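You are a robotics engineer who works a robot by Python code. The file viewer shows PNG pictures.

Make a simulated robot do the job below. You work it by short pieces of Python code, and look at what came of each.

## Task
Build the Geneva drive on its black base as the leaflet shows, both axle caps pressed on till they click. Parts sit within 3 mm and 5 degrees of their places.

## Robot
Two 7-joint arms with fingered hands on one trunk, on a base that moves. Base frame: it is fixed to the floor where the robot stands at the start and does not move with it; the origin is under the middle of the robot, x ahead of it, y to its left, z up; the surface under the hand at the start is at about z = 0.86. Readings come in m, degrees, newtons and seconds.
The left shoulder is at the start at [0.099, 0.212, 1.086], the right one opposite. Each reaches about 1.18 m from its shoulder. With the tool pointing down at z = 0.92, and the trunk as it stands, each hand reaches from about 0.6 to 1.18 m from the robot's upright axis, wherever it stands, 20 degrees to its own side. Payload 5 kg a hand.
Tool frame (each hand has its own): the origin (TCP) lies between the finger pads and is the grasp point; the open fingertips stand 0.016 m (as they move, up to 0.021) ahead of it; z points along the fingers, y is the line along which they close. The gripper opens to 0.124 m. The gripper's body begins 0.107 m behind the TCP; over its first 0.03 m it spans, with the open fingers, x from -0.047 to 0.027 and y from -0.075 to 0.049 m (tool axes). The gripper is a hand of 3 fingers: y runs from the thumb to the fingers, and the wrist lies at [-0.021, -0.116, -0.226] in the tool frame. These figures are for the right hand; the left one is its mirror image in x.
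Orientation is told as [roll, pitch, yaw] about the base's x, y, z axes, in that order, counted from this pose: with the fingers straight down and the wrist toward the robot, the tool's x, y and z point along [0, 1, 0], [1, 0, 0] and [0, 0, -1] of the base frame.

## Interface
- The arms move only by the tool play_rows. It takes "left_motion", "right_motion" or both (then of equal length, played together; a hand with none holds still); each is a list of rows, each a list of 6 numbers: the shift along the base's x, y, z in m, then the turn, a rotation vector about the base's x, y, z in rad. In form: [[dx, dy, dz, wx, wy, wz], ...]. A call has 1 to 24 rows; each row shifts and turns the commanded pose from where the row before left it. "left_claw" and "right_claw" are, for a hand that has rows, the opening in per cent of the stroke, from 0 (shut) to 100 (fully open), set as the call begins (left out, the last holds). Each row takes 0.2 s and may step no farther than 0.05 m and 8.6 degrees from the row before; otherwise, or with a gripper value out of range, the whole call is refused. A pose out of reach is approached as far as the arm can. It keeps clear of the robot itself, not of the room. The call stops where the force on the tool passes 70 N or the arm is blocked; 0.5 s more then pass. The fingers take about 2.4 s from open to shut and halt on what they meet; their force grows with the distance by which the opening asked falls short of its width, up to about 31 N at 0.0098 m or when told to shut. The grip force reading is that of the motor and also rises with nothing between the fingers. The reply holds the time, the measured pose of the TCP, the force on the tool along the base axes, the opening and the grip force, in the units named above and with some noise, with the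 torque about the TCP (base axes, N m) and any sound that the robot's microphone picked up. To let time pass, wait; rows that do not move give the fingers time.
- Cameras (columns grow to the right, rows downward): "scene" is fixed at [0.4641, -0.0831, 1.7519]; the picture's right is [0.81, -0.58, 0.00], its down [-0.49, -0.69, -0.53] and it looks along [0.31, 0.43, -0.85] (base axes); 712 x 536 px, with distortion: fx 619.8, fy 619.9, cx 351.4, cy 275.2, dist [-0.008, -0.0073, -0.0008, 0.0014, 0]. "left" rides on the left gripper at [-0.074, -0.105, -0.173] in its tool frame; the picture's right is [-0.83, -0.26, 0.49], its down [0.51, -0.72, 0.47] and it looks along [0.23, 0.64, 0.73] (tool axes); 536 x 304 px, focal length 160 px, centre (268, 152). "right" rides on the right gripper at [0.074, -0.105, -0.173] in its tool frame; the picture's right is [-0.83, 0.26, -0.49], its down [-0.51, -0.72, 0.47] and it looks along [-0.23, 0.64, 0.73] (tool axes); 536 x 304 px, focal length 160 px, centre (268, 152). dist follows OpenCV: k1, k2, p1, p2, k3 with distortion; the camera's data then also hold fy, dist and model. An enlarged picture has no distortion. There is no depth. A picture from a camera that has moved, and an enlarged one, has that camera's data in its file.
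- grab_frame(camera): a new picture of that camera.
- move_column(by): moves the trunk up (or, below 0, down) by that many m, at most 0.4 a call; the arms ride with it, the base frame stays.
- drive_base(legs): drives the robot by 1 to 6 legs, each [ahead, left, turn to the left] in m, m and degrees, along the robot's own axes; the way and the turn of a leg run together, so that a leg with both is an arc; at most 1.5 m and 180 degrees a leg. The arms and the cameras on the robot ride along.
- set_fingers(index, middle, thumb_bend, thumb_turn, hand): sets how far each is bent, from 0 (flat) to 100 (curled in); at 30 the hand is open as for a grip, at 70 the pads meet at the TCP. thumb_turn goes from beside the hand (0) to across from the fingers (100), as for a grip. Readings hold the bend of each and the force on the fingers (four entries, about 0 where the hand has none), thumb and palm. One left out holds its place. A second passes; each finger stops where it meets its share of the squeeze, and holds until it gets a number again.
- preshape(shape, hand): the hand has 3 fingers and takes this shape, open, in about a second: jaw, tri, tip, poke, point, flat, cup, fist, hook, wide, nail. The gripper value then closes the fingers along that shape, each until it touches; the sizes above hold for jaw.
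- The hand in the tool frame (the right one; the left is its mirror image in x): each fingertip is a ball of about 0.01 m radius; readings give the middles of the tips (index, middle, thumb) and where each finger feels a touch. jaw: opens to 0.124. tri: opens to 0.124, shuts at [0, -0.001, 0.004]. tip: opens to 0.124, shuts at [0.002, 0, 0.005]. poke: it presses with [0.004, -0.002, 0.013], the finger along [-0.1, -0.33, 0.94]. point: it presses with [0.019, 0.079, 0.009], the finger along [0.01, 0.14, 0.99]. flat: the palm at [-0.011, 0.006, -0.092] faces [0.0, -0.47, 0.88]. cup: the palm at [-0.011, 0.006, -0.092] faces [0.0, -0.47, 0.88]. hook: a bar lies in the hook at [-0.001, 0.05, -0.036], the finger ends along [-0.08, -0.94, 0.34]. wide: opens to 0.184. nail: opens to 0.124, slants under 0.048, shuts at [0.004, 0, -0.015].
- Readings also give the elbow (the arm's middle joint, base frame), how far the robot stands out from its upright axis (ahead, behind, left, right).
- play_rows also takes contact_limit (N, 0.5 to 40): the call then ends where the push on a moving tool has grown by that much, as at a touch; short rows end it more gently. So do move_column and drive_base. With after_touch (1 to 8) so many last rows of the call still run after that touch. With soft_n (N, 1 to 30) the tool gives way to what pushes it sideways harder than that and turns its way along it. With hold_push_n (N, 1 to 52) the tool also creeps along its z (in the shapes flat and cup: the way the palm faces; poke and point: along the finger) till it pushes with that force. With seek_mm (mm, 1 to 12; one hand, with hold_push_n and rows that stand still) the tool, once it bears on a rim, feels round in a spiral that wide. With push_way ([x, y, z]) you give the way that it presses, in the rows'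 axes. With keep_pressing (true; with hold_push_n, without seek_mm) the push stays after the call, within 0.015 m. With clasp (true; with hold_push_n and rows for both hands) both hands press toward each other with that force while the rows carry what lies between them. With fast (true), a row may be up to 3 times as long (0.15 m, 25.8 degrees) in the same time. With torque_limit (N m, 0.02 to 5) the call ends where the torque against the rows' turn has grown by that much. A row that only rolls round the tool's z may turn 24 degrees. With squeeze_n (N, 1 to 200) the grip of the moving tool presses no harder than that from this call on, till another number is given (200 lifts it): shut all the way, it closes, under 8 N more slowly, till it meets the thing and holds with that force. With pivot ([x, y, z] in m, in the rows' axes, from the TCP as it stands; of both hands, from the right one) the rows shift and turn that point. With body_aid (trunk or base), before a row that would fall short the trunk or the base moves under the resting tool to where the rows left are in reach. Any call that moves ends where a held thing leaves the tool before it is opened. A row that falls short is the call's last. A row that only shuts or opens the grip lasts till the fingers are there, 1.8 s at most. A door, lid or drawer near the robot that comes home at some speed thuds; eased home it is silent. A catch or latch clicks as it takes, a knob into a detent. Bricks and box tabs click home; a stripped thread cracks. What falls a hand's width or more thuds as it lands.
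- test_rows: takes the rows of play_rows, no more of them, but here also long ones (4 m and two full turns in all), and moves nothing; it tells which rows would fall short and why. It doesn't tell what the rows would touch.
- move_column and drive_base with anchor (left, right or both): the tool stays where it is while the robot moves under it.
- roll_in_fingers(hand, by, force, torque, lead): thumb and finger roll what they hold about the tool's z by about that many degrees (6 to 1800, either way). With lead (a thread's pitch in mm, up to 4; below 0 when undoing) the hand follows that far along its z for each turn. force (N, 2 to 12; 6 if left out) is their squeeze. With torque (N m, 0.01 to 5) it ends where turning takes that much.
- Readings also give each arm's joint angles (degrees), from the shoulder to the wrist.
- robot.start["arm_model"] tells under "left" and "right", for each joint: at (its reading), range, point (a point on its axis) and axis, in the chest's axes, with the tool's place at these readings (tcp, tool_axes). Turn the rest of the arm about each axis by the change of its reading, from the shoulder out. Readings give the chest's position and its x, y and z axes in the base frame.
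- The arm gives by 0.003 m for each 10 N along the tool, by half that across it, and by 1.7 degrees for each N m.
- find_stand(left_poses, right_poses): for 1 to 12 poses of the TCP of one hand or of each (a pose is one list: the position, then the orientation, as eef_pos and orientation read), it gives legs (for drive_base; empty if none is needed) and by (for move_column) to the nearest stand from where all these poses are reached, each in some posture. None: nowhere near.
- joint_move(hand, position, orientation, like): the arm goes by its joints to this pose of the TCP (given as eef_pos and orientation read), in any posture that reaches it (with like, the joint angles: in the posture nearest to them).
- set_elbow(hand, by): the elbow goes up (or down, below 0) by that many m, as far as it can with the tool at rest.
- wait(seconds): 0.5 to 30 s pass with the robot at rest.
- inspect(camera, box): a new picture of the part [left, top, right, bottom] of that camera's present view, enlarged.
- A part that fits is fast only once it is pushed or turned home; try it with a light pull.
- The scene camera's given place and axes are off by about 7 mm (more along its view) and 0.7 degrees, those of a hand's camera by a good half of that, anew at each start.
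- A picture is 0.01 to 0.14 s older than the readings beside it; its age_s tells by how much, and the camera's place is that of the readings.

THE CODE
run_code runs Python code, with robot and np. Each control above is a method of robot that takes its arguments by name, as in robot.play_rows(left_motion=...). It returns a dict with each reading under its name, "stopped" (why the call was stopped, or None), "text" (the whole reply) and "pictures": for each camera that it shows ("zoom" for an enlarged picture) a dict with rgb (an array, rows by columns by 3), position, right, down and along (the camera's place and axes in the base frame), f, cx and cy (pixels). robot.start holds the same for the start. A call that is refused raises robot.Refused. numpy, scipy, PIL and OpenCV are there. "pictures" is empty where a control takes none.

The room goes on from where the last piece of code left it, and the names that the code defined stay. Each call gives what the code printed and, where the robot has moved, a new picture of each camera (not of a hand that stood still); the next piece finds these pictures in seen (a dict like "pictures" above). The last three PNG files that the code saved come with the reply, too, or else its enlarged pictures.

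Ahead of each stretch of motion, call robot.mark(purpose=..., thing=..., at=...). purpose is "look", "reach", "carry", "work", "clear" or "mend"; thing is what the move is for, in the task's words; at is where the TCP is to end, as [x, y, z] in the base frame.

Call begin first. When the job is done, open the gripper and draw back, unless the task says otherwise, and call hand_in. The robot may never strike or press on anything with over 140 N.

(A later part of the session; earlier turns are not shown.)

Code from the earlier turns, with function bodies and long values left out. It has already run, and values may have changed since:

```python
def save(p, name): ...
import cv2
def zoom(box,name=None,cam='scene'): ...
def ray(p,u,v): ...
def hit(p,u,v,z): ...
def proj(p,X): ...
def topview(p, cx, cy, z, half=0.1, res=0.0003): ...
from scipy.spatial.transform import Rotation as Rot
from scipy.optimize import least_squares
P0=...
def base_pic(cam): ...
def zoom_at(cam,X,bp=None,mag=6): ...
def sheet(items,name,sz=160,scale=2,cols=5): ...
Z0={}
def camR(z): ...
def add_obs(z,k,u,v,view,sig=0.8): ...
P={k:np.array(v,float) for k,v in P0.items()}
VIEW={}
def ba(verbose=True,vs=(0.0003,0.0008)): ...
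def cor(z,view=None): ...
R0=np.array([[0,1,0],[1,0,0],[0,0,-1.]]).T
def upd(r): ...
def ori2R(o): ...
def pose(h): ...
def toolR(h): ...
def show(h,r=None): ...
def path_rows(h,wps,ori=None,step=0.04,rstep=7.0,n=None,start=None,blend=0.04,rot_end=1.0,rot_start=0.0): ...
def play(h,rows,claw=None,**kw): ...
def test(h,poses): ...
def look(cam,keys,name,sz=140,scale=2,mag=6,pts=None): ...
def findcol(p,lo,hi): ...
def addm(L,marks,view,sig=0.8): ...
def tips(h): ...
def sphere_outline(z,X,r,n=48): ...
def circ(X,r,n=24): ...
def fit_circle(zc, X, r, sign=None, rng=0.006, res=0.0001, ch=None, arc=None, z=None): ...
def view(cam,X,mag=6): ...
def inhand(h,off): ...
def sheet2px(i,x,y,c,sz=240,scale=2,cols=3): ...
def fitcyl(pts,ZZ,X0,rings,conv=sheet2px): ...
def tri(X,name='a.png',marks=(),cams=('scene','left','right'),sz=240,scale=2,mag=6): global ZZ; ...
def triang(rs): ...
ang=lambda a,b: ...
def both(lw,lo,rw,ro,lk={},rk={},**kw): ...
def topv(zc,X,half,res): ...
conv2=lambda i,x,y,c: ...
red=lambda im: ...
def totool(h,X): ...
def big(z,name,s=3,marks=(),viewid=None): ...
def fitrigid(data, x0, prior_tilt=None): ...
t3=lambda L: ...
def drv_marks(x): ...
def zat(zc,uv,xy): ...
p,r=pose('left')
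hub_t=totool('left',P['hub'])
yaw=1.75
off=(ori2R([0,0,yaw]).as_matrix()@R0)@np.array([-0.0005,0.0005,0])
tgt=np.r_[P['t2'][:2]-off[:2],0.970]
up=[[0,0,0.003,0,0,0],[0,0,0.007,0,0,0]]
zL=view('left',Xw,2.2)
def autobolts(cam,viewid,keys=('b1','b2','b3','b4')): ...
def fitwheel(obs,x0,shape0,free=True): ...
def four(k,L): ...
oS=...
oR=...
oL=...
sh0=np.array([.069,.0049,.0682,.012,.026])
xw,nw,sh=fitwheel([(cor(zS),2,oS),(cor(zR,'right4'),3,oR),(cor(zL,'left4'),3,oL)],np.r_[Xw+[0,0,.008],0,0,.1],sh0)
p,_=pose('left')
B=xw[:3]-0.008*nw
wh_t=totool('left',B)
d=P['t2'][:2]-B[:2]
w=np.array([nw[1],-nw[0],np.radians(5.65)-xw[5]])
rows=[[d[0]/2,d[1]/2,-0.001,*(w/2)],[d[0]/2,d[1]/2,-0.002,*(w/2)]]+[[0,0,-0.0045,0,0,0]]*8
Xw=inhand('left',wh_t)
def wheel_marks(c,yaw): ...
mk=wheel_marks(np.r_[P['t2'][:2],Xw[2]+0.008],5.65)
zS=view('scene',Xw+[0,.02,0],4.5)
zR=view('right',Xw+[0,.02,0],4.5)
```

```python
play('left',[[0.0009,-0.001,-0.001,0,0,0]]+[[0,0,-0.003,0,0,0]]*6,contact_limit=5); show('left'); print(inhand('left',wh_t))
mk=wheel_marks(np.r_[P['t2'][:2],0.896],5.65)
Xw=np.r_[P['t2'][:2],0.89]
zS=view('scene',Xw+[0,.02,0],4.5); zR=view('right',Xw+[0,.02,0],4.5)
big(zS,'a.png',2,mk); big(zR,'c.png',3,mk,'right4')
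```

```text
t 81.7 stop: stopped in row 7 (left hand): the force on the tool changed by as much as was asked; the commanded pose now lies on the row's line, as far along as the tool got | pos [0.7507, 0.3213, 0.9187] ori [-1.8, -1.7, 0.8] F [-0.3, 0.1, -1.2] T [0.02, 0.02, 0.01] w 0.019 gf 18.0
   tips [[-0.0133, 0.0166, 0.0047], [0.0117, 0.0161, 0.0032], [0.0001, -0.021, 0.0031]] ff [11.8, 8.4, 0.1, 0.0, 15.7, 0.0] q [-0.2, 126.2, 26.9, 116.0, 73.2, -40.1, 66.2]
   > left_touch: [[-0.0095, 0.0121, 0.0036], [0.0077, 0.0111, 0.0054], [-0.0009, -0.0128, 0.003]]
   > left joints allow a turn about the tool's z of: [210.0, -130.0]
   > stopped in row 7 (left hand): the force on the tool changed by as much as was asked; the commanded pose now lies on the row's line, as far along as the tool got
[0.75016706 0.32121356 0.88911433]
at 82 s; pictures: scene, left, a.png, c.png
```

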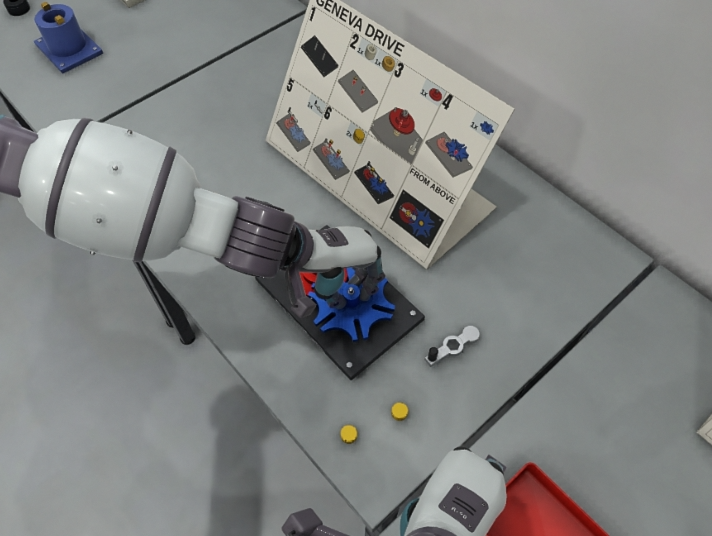

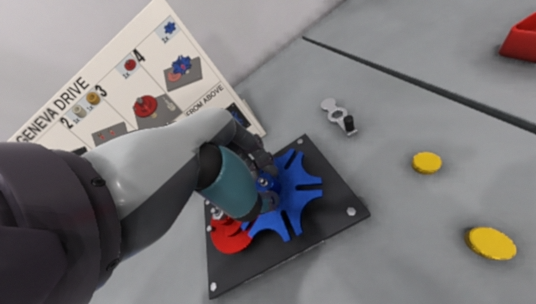

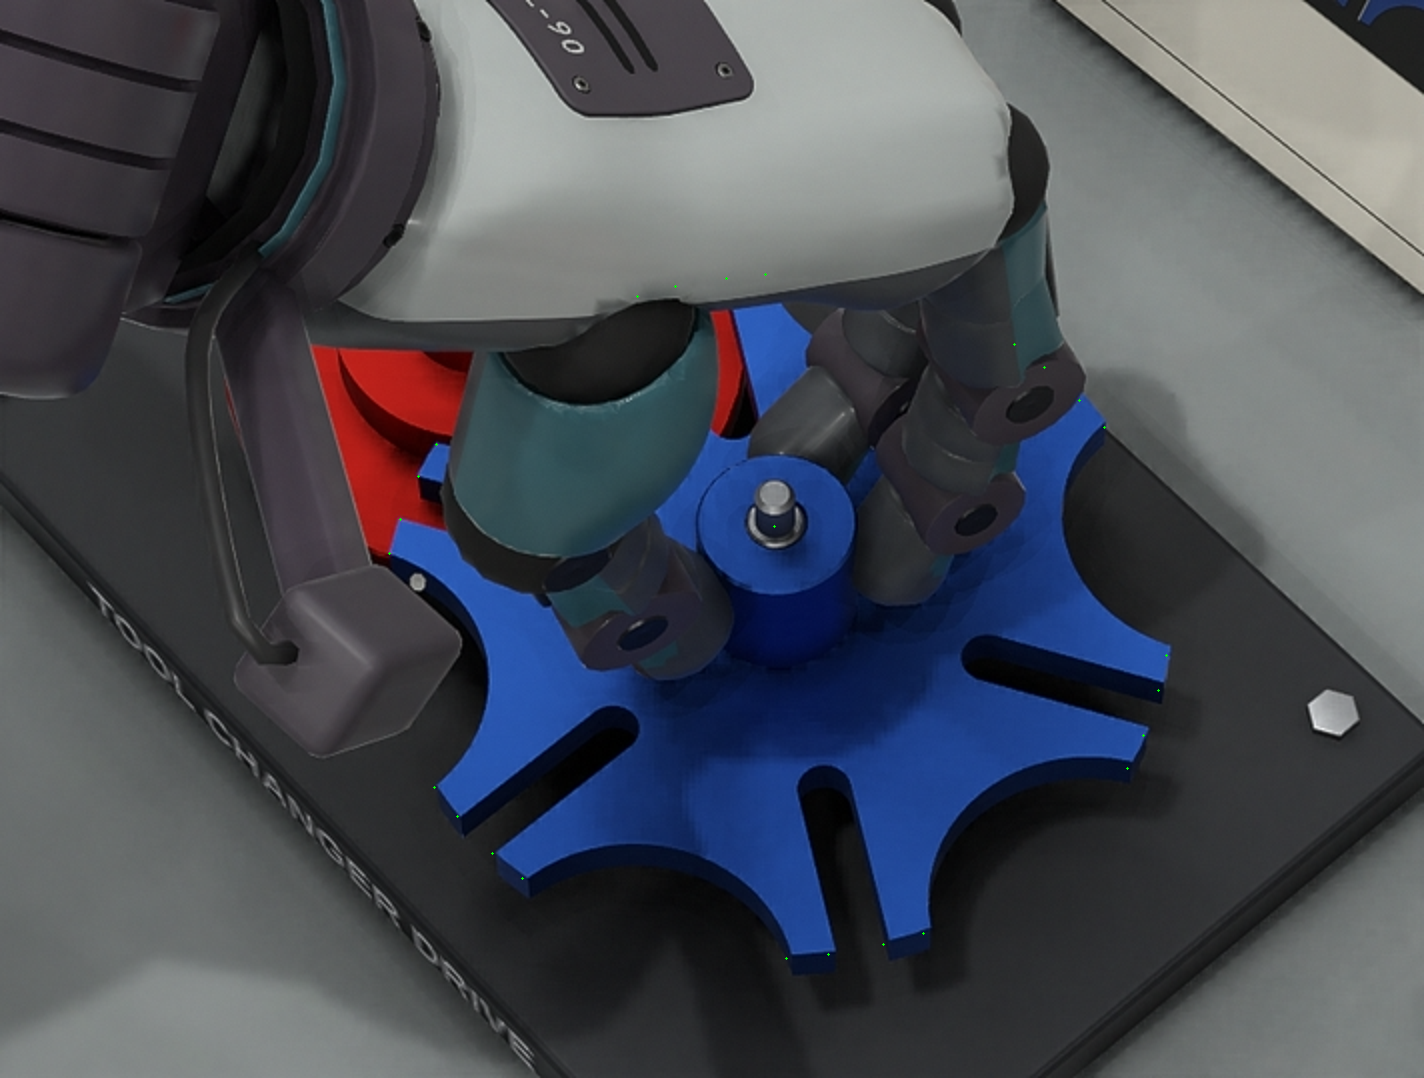

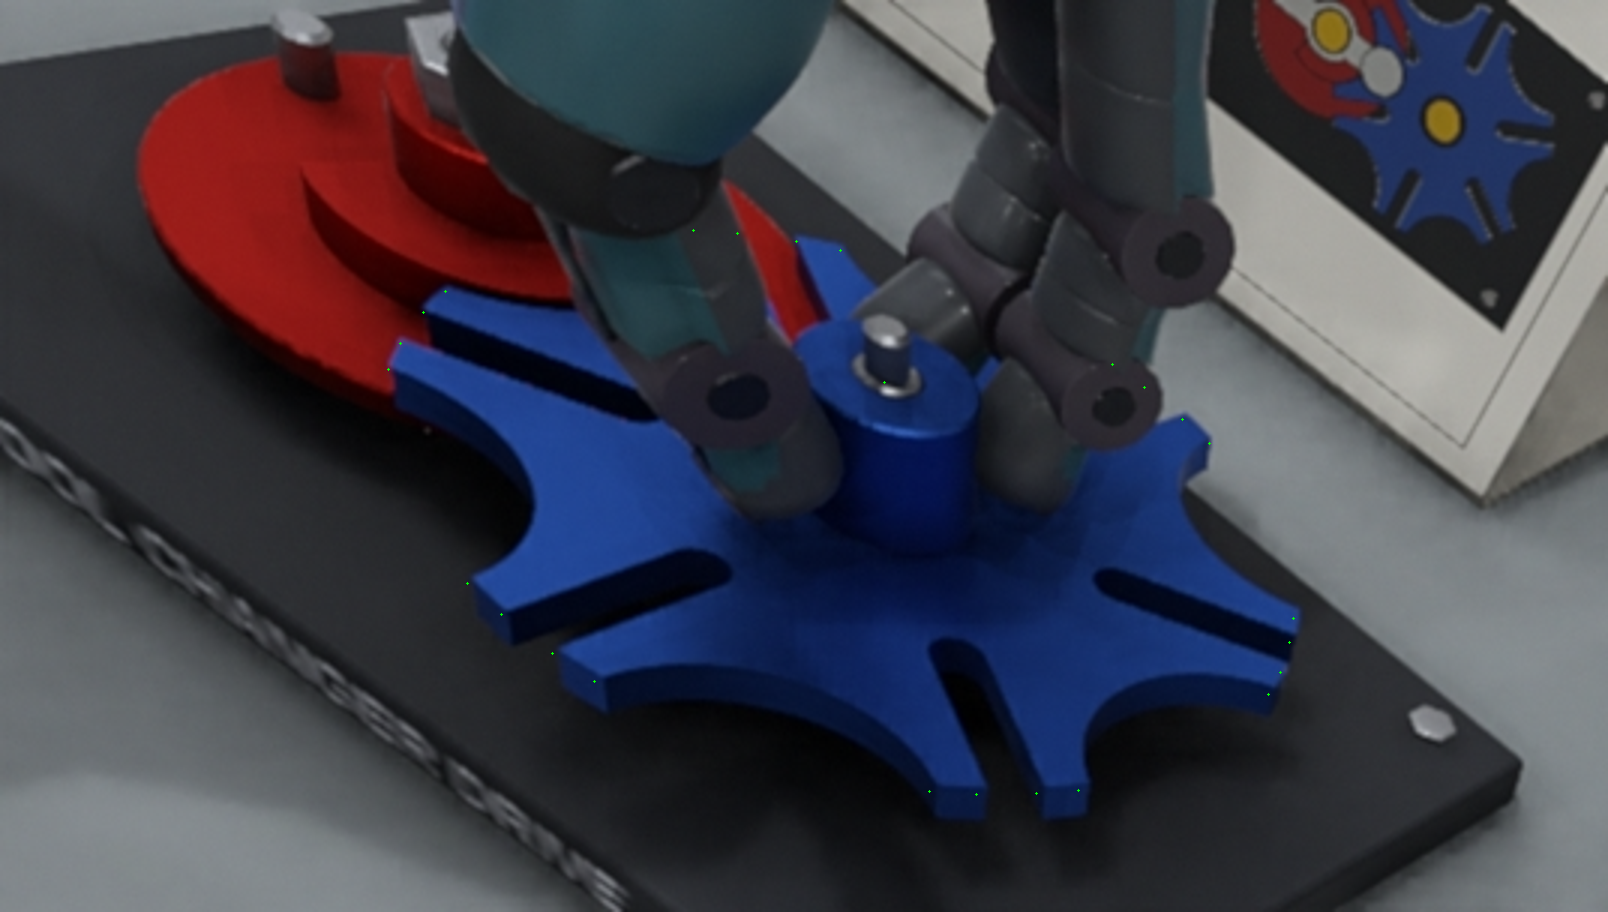

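```python
Xc=P['ring']+[-0.005,0,0.005]
zS=view('scene',Xc,6); zR=view('right',Xc,6); zL=view('left',Xc,4)
big(zS,'a.png',2,[P['ring']]); big(zR,'b.png',3,[P['ring']],'right4'); big(zL,'c.png',3,[P['ring']])
for y in (10,25,40,55):
    test('left',[([.7507,.3213,.97],0),([.80,.177,.96],y),([.80,.177,.885],y),([.80,.177,.97],y),([.738,.442,.97],y-83),([.738,.442,.935],y-83)])
```

```text
left every row is in reach
left fingertips at the last pose, as now bent (base frame): [[0.73, 0.422, 0.931], [0.754, 0.43, 0.932], [0.732, 0.462, 0.933]]
left every row is in reach
left fingertips at the last pose, as now bent (base frame): [[0.736, 0.421, 0.931], [0.756, 0.435, 0.932], [0.727, 0.46, 0.933]]
left every row is in reach
left fingertips at the last pose, as now bent (base frame): [[0.741, 0.421, 0.931], [0.758, 0.44, 0.932], [0.722, 0.456, 0.933]]
left every row is in reach
left fingertips at the last pose, as now bent (base frame): [[0.747, 0.423, 0.931], [0.758, 0.445, 0.932], [0.719, 0.452, 0.933]]
at 82 s; pictures: scene, a.png, b.png, c.png
```

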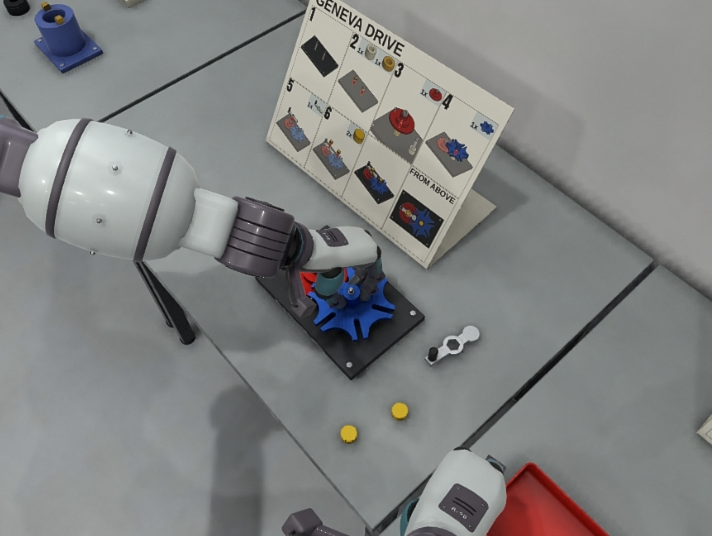

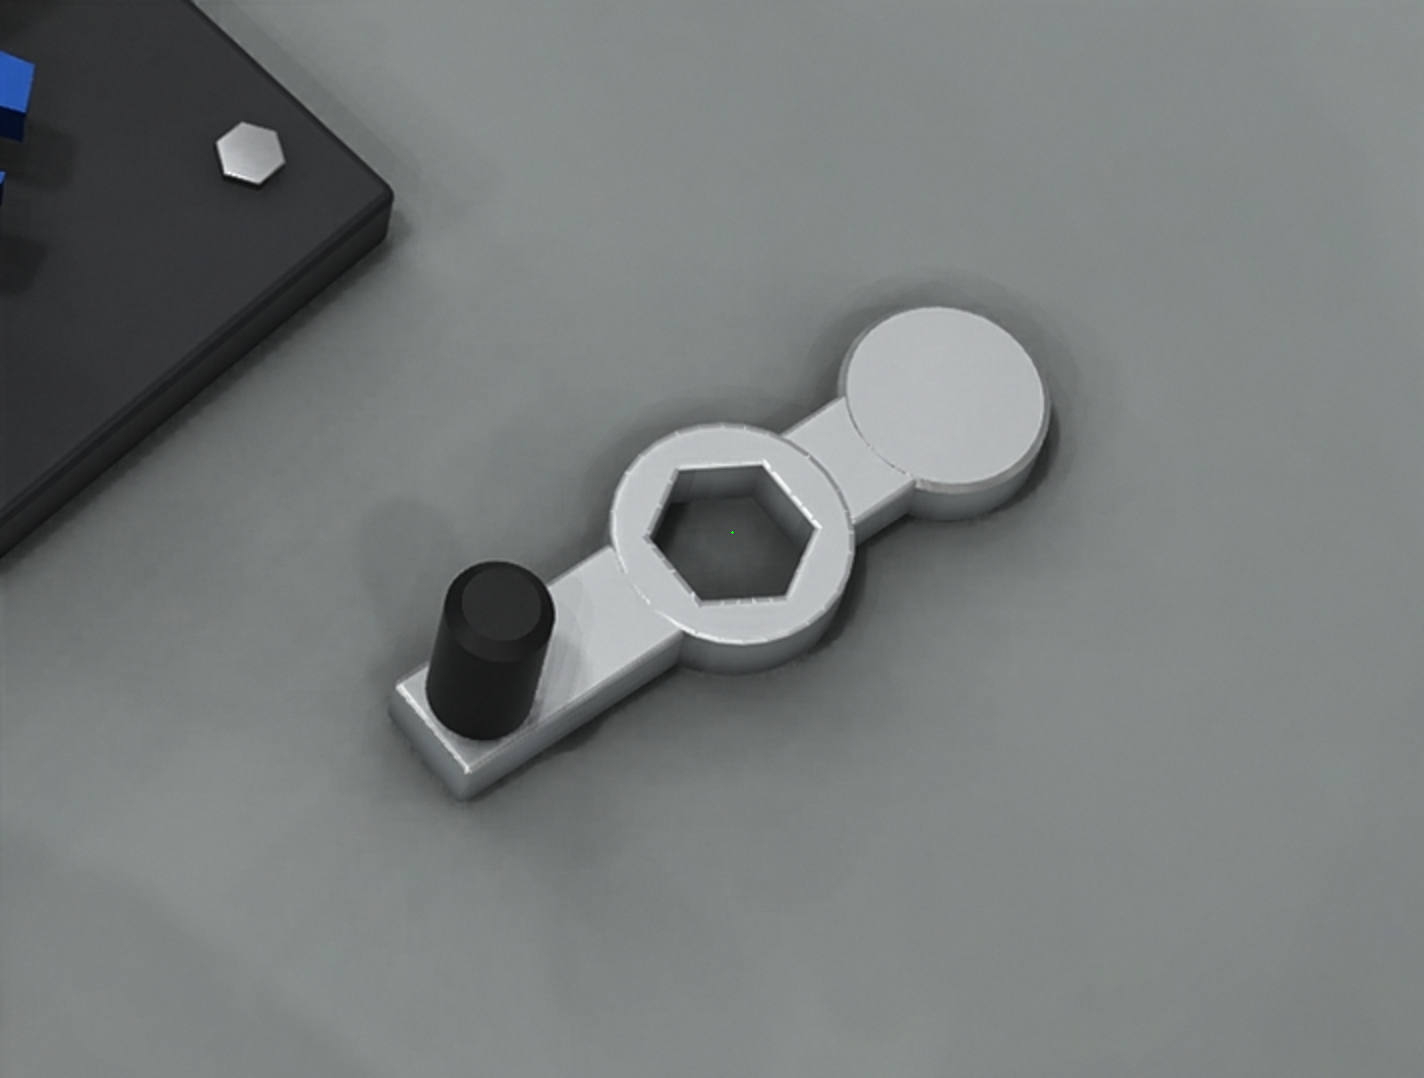

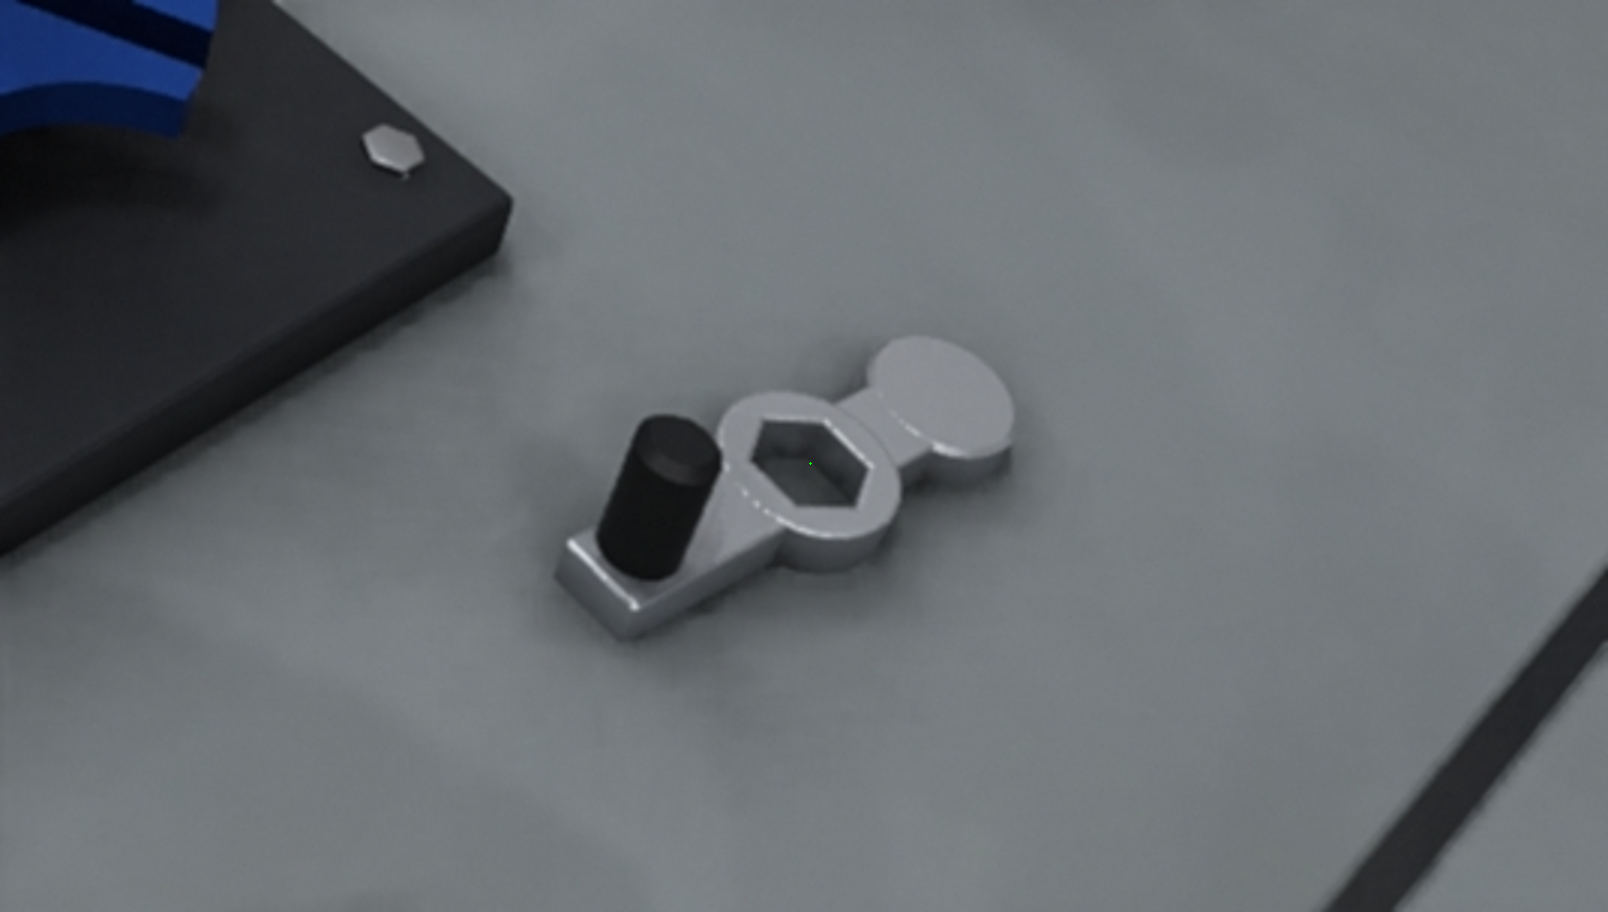

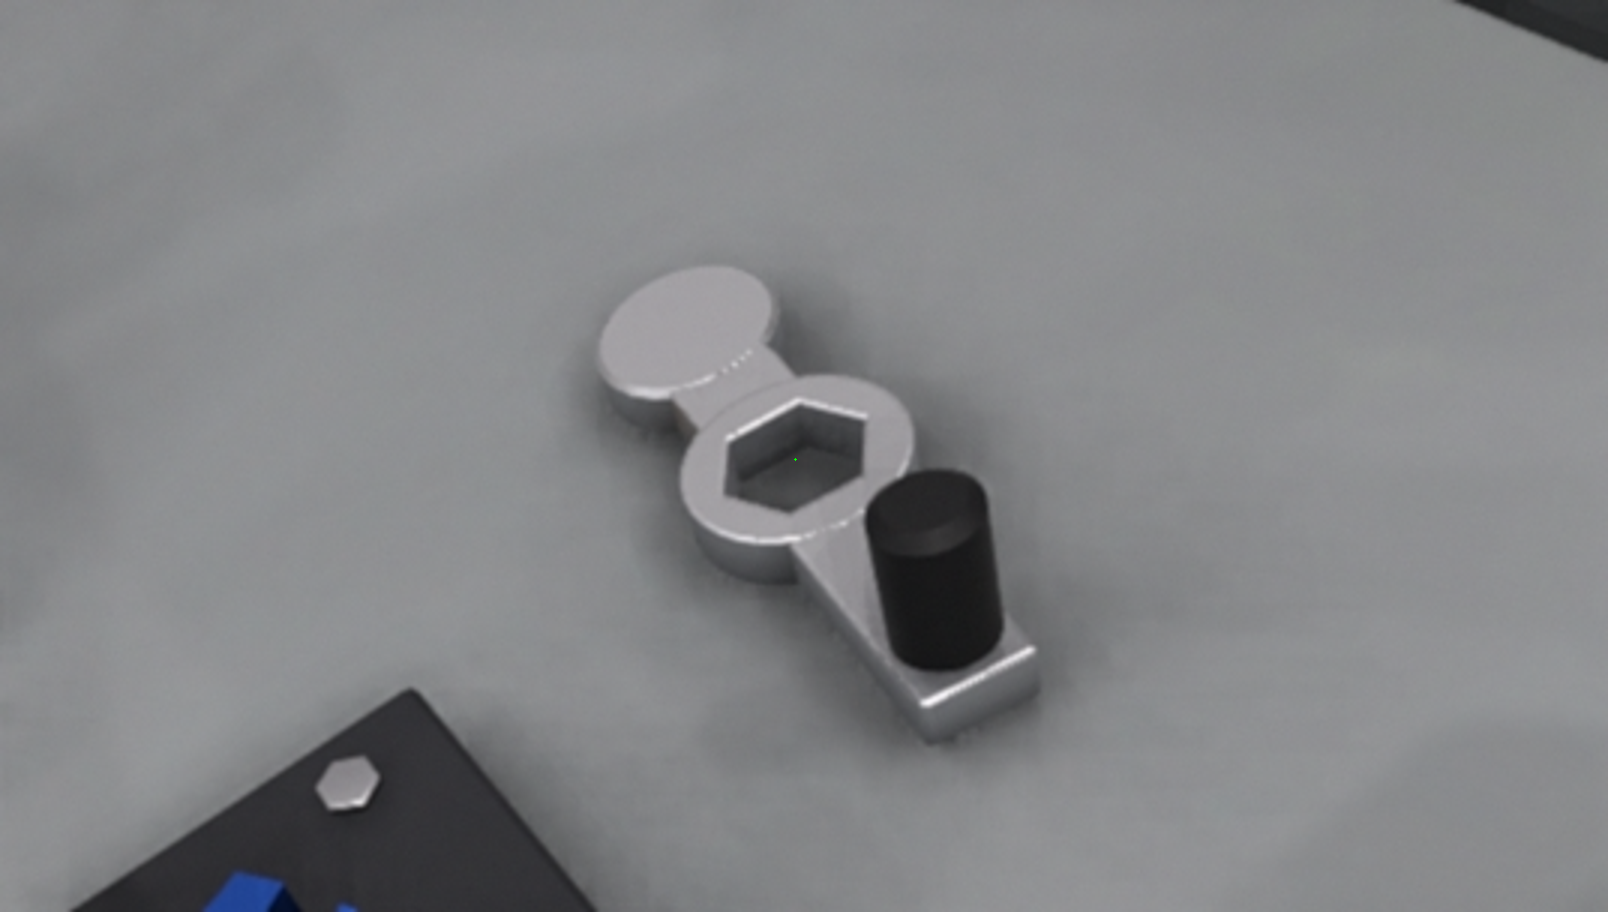

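```python
cS,cR,cL=cor(zS),cor(zR,'right4'),cor(zL)
han=triang([ray(cS,501.5/2,604/2),ray(cR,678/3,444/3),ray(cL,926/3,502/3)]); print('handle top',han)
cw=triang([ray(cS,945/2,396/2),ray(cR,942/3,394/3),ray(cL,687/3,329/3)]); print('cw',cw)
zr=P['ring'][2]
hc=np.array([hit(cS,a/2,b/2,zr) for a,b in [(648,538),(678,467),(766,463),(820,529),(787,600),(700,604)]]); c0=hc.mean(0)
print(c0,np.linalg.norm(hc-c0,axis=1).round(4),np.degrees(np.arctan2(*(hc-c0).T[1::-1])).round(1))
print('axis',np.degrees(np.arctan2(*(han-cw)[1::-1])),np.linalg.norm((han-c0)[:2]),np.linalg.norm((cw-c0)[:2]))
print('handle dia',np.linalg.norm(hit(cS,444/2,612/2,han[2]-.002)-hit(cS,555/2,614/2,han[2]-.002)))
ends=[hit(cS,398/2,686/2,zr),hit(cS,468/2,771/2,zr)]; print(ends)
zz=Z0['scene','hex']; c=proj(zz,P0['hex']); l,t=int(round(c[0]-70)),int(round(c[1]-70))
hh=np.array([hit(cor(zz),l+(a+.5)/2,t+(b-560+.5)/2,0.900) for a,b in [(71,663),(123,621),(199,637),(224,705),(173,750),(96,731)]]); c1=hh.mean(0)
print(np.linalg.norm(hh-c1,axis=1).round(4),np.degrees(np.arctan2(*(hh-c1).T[1::-1])).round(1))
```

```text
handle top [0.8004683  0.1775641  0.89618444]
cw [0.87820253 0.1748195  0.86825421]
[0.84273334 0.17604836 0.86805996] [0.0112 0.0116 0.0114 0.0114 0.0114 0.0114] [ 147.6   87.9   27.1  -32.8  -93.  -152.9]
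axis 177.97786661380138 0.04229220936484362 0.03549047398648689
handle dia 0.013977338398689709
[array([0.79339502, 0.18488785, 0.86805996]), array([0.79310812, 0.17041408, 0.86805996])]
[0.0104 0.0102 0.0109 0.0103 0.0105 0.0108] [ 125.1   64.8    7.3  -54.4 -115.4 -173.2]
at 82 s; pictures: none, as the robot has not moved
```

```python
robot.mark(purpose='clear',thing='blue wheel',at=[0.7507,0.3213,0.965])
play('left',[[0]*6],claw=35); show('left')
robot.mark(purpose='reach',thing='crank',at=[0.8005,0.1776,0.888])
p,_=pose('left')
rows=path_rows('left',[[p[0],p[1],0.975],[0.800,0.177,0.975],[0.800,0.177,0.917]],[0,0,48],step=0.03,rstep=6.5,blend=0.035,rot_start=0.17,rot_end=0.85)
print(len(rows),robot.test_rows(left_motion=rows.tolist())['text'])
play('left',rows.tolist()+[[0]*6]); show('left')
mk=wheel_marks(np.r_[P['t2'][:2],0.896],5.65)
zL=view('left',han,5); big(zL,'b.png',2,[han,P['ring'],circ(han-[0,0,.002],0.007)])
zR=view('right',Xw+[0,.02,0],4.5); big(zR,'c.png',2,mk,'right4')
```

```text
t 83.2 stop: None | pos [0.7512, 0.3214, 0.918] ori [-1.8, -1.7, 0.8] F [0.9, 0.1, 0.0] T [0.0, -0.01, 0.0] w 0.0436 gf 0.0
   tips [[-0.0125, 0.0307, 0.005], [0.0117, 0.0318, 0.0042], [0.0003, -0.0325, 0.0026]] ff [0.0, 0.0, 0.1, 0.0, 0.0, 0.1] q [-0.3, 126.2, 26.9, 116.0, 73.0, -40.1, 66.4]
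   > left_mean force: [-0.47, 0.42, -0.01]
   > right_mean force: [-0.24, 0.03, -0.19]
   > left joints allow a turn about the tool's z of: [210.0, -130.0]
13 every row is in reach
left fingertips at the last pose, as now bent (base frame): [[0.829, 0.192, 0.914], [0.812, 0.209, 0.915], [0.778, 0.153, 0.916]]
t 86.3 stop: None | pos [0.7998, 0.1777, 0.9186] ori [0.0, 0.0, 48.0] F [-0.5, -1.0, -0.4] T [-0.03, -0.01, 0.01] w 0.044 gf 0.1
   tips [[-0.0125, 0.0307, 0.005], [0.0117, 0.0318, 0.0042], [-0.0002, -0.0326, 0.0031]] ff [0.0, 0.0, 0.0, 0.0, 0.0, 0.0] q [-26.1, 144.9, 60.8, 104.7, 74.6, -87.6, 114.9]
   > left joints allow a turn about the tool's z of: [190.0, -20.0]
at 86 s; pictures: scene, left, b.png, c.png
```

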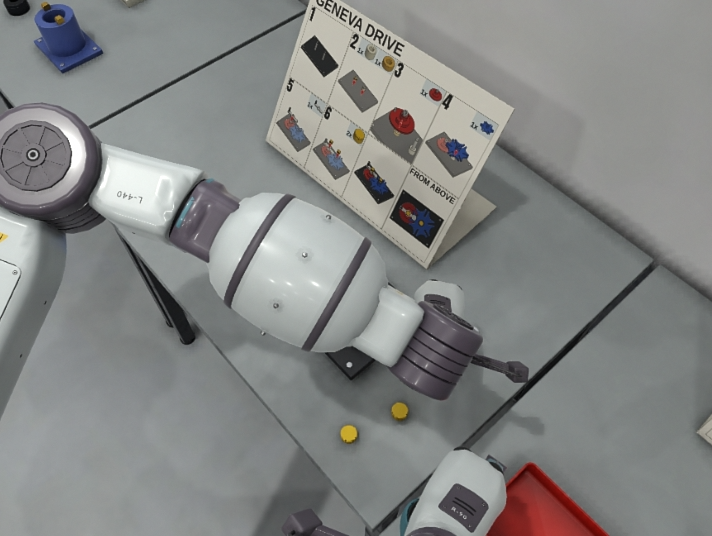

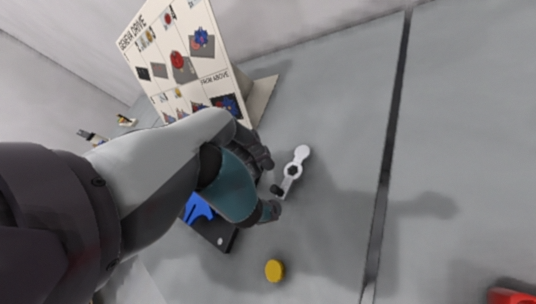

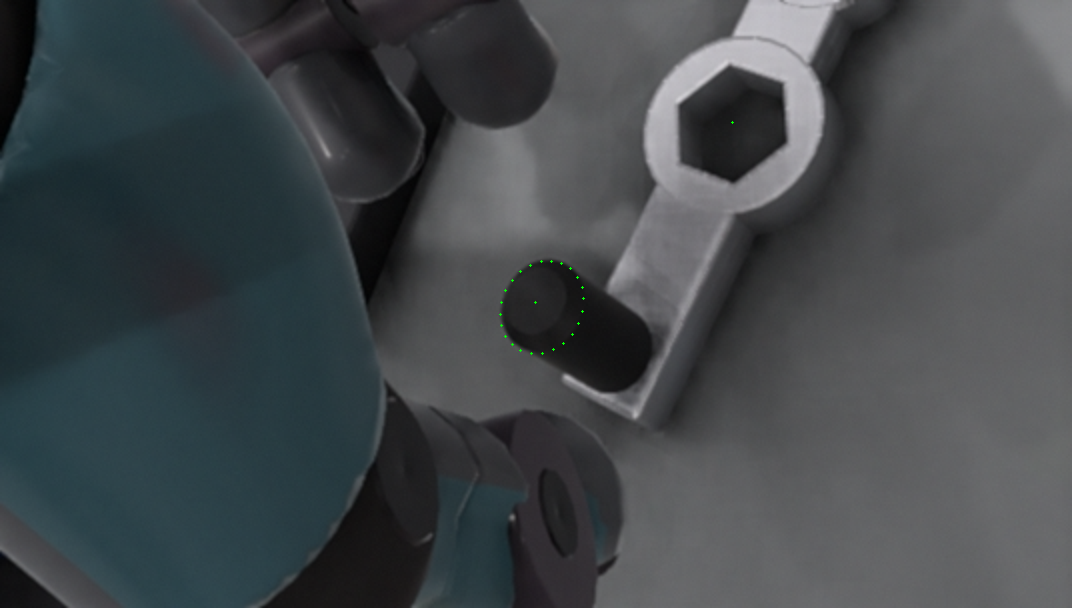

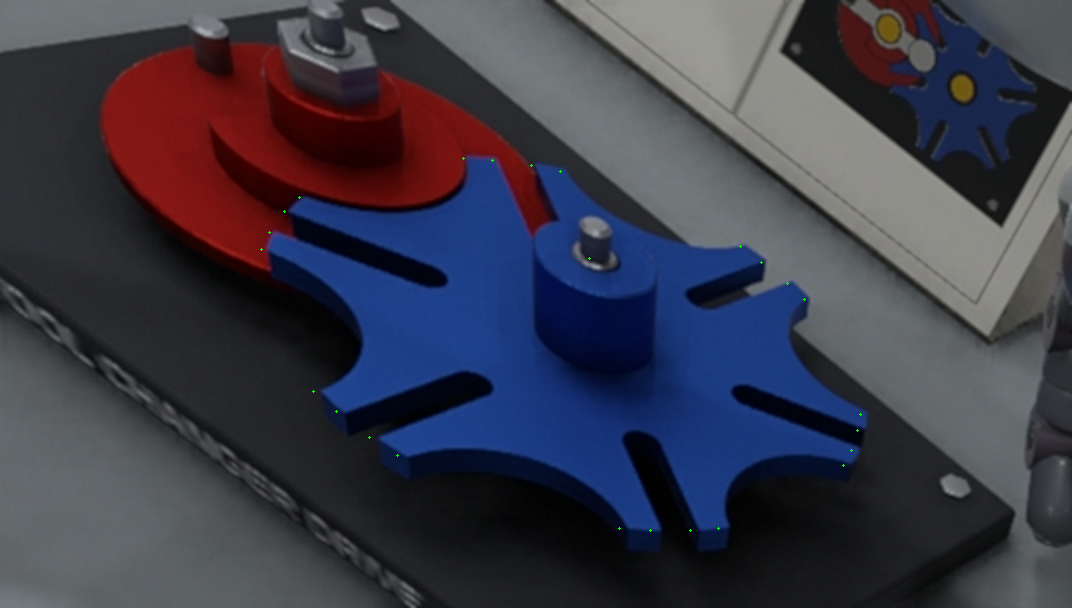

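```python
play('left',path_rows('left',[[0.8002,0.1772,0.8875]],[0,0,48],step=0.012).tolist()+[[0]*6]); show('left')
p,_=pose('left'); d=np.array([0.8001,0.1772])-p[:2]; d=d if np.linalg.norm(d)>0.001 else d*0
play('left',[[d[0],d[1],0,0,0,0]]+[[0]*6]*9,claw=0,squeeze_n=18); show('left')
zL=view('left',P['ring']+[-.012,0,.005],4); big(zL,'b.png',2,[han,P['ring'],cw,circ(han-[0,0,.002],0.007)])
zR=view('right',P['ring']+[-.012,0,.005],6); big(zR,'c.png',2,[han,P['ring'],cw],'right4')
```

```text
t 87.3 stop: None | pos [0.8031, 0.1768, 0.8873] ori [0.1, 0.0, 48.0] F [0.0, -0.5, -0.6] T [0.0, 0.04, 0.02] w 0.044 gf 0.2
   tips [[-0.0125, 0.0307, 0.005], [0.0117, 0.0318, 0.0042], [-0.0002, -0.0326, 0.0031]] ff [0.1, 0.0, 0.0, 0.0, 0.1, 0.1] q [-30.9, 144.1, 63.3, 104.7, 70.9, -88.5, 115.7]
   > left joints allow a turn about the tool's z of: [190.0, -20.0]
t 89.4 stop: None | pos [0.7976, 0.1778, 0.8876] ori [0.1, -0.1, 47.8] F [0.4, 0.3, 1.2] T [0.02, -0.09, 0.03] w 0.0013 gf 17.7
   tips [[-0.0132, 0.0112, 0.0054], [0.0126, 0.0045, 0.0023], [0.0018, -0.0098, 0.0032]] ff [13.6, 5.9, 0.0, 0.0, 12.9, 0.0] q [-30.7, 143.9, 63.2, 105.4, 70.8, -88.7, 116.1]
   > left_mean force: [-0.01, -0.11, 0.22]
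   > left_touch: [[-0.0067, 0.0086, 0.0065], [0.0059, 0.0061, 0.0009], [0.0004, -0.0022, 0.0031]]
   > right_mean force: [-0.06, 0.23, 0.12]
   > left joints allow a turn about the tool's z of: [190.0, -30.0]
at 89 s; pictures: scene, left, b.png, c.png
```

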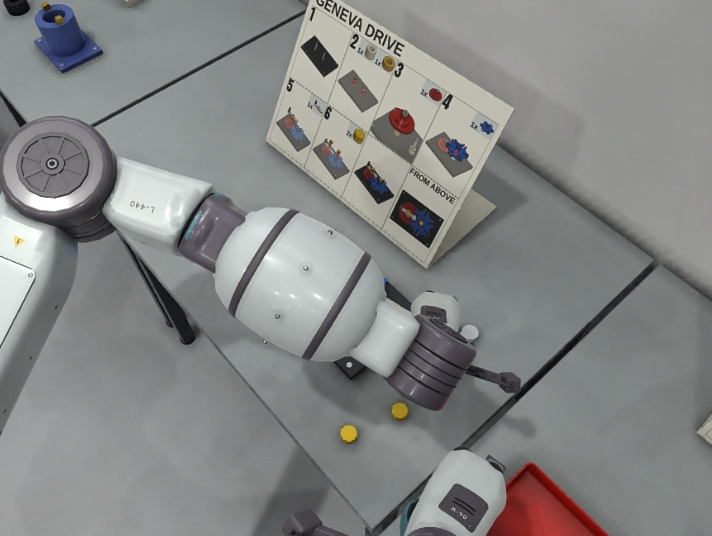

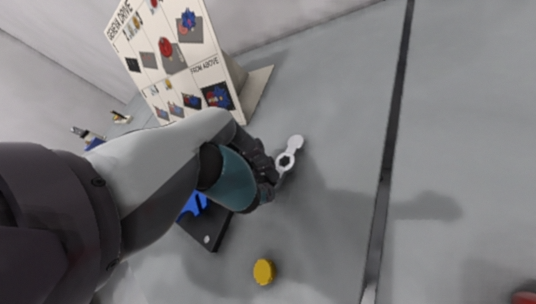

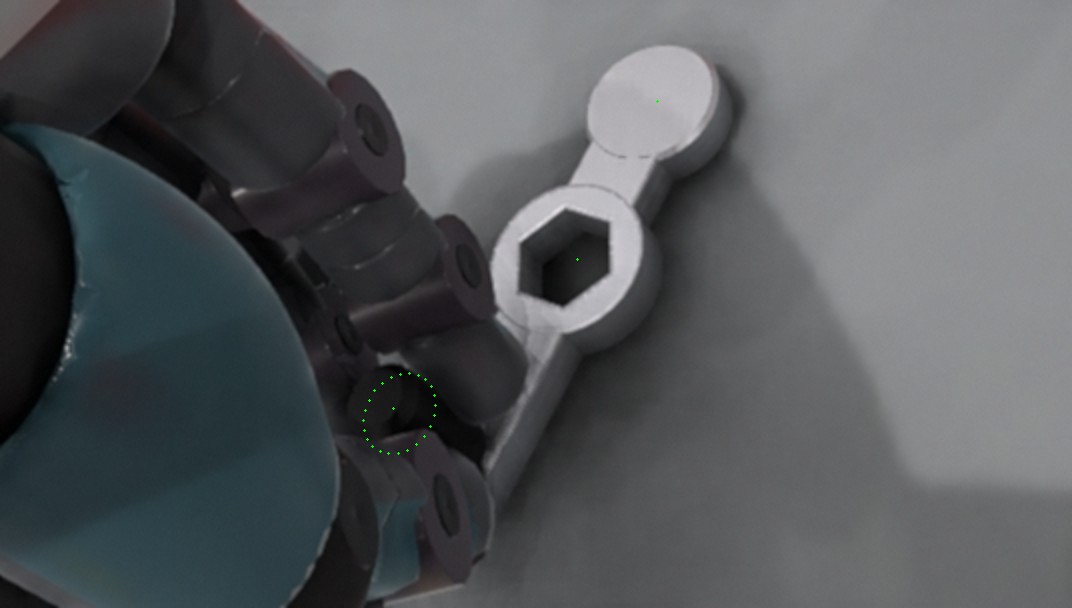

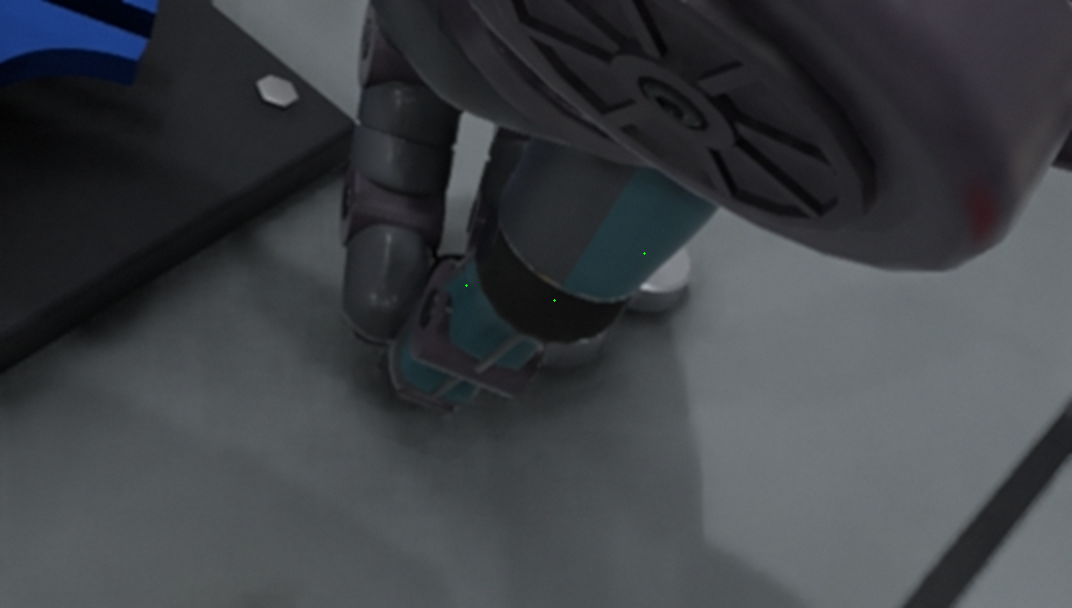

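```python
robot.mark(purpose='carry',thing='crank',at=[0.738,0.442,0.94])
play('left',[[0,0,d,0,0,0] for d in (0.004,0.008,0.010,0.008)]+[[0]*6]); show('left')
zL=view('left',P['ring']+[-.005,0,.03],4); big(zL,'b.png',3)
```

```text
t 90.9 stop: None | pos [0.7973, 0.1777, 0.918] ori [0.2, 0.0, 47.8] F [0.1, -0.1, -1.5] T [0.02, 0.05, 0.0] w 0.0003 gf 15.1
   tips [[-0.0126, 0.0109, 0.0075], [0.013, 0.0029, 0.0028], [0.0015, -0.0079, 0.0023]] ff [13.1, 8.4, 0.1, 0.0, 11.4, 0.0] q [-28.5, 143.6, 64.5, 105.2, 72.9, -90.3, 114.3]
   > left_touch: [[-0.0075, 0.0092, 0.004], [0.0061, 0.0069, 0.0023], [0.0013, -0.0003, 0.0031]]
   > left joints allow a turn about the tool's z of: [190.0, -20.0]
at 91 s; pictures: scene, left, b.png
```

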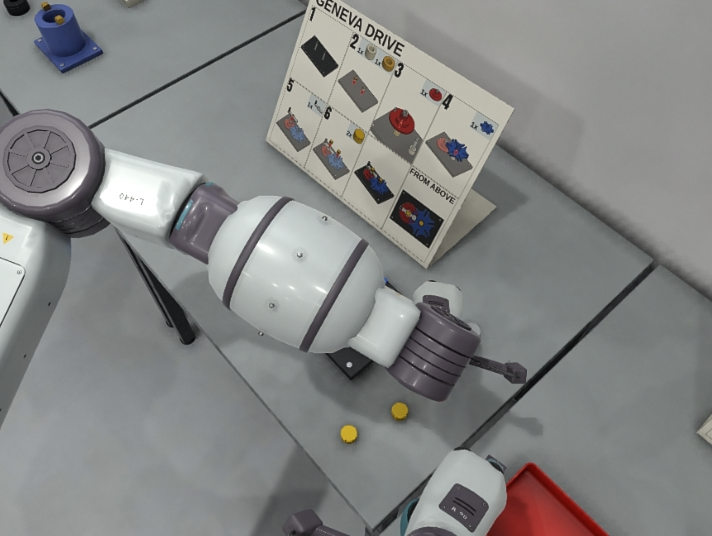

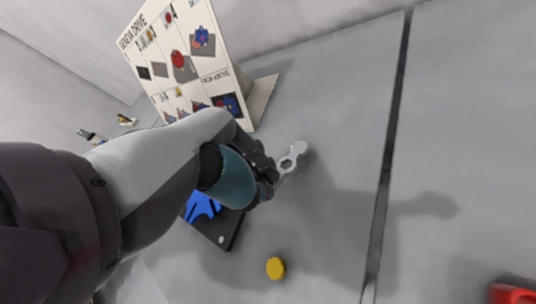

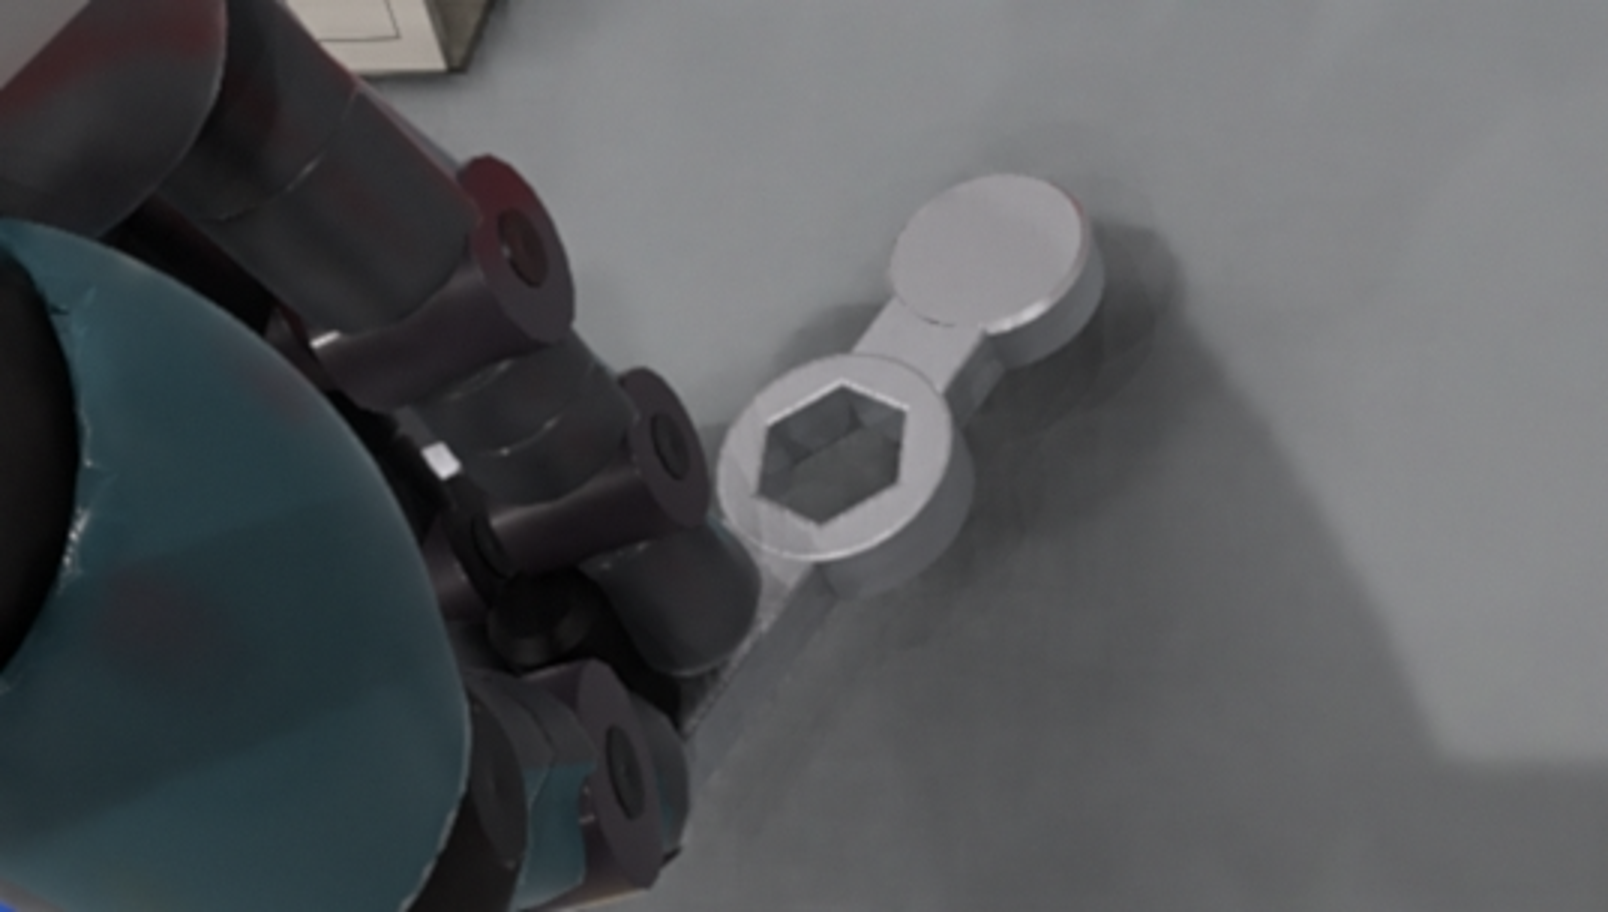

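```python
cL=cor(zL)
def hexm(r=0.0114): return [(r*np.cos(a),r*np.sin(a),0) for a in np.radians(30+60*np.arange(6))]
# crank frame: origin ring top centre, +x toward handle
# seen corners CCW from above starting next to the handle direction
cor_px=[(821,526),(899,484),(909,407),(843,381),(767,422),(753,497)]
data=[(cL,'pt',m,t3([p])) for m,p in zip(hexm(),cor_px)]
data+=[(cL,'ring',(0.0157,0),t3([(719,480),(735,425),(785,375),(860,354),(925,378),(950,430),(938,485),(895,532),(830,557),(765,550)])),
       (cL,'ring',(0.0128,0,-0.0355),t3([(891,265),(915,212),(960,182),(1010,174),(1060,190),(1082,230),(1068,278),(1025,313),(970,326),(915,310)])),
       (cL,'pt',(0.0423,0,0.028),t3([(528,618)]))]
xc,nc=fitrigid(data,np.r_[P['ring']+[0,0,.025],0,0,np.radians(178)])
def crank_pts(x):
    Rm=Rot.from_rotvec([x[3],x[4],0]).as_matrix()@Rot.from_euler('z',x[5]).as_matrix()
    return x[:3],Rm
o,Rm=crank_pts(xc); print('cw bottom far',o+Rm@[-0.048,0,-0.009],'handle top',o+Rm@[.0423,0,.028],'tilt',np.degrees(np.arccos(nc[2])))
def crank_marks(x):
    o,Rm=crank_pts(x); M=[np.array(hexm()),circ(np.zeros(3),.0157,24),circ(np.array([-.0355,0,0]),.0128,20),circ(np.array([.0423,0,.026]),.007,12),np.array([[.0495,.0073,0],[.0495,-.0073,0]])]
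    return [o+m@Rm.T for m in M]
big(zL,'b.png',2,crank_marks(xc)); zS=view('scene',o,6); big(zS,'a.png',1,crank_marks(xc)); zR=view('right',o,6); big(zR,'c.png',2,crank_marks(xc),'right4')
```

```text
origin [0.8405 0.1768 0.8923] n [ 0.132 -0.009  0.991] yaw 171.7 rms 0.28
cw bottom far [0.88640826 0.17001462 0.87705196] handle top [0.80270711 0.18263308 0.92561102] tilt 7.583816391605173
at 91 s; pictures: b.png, a.png, c.png
```

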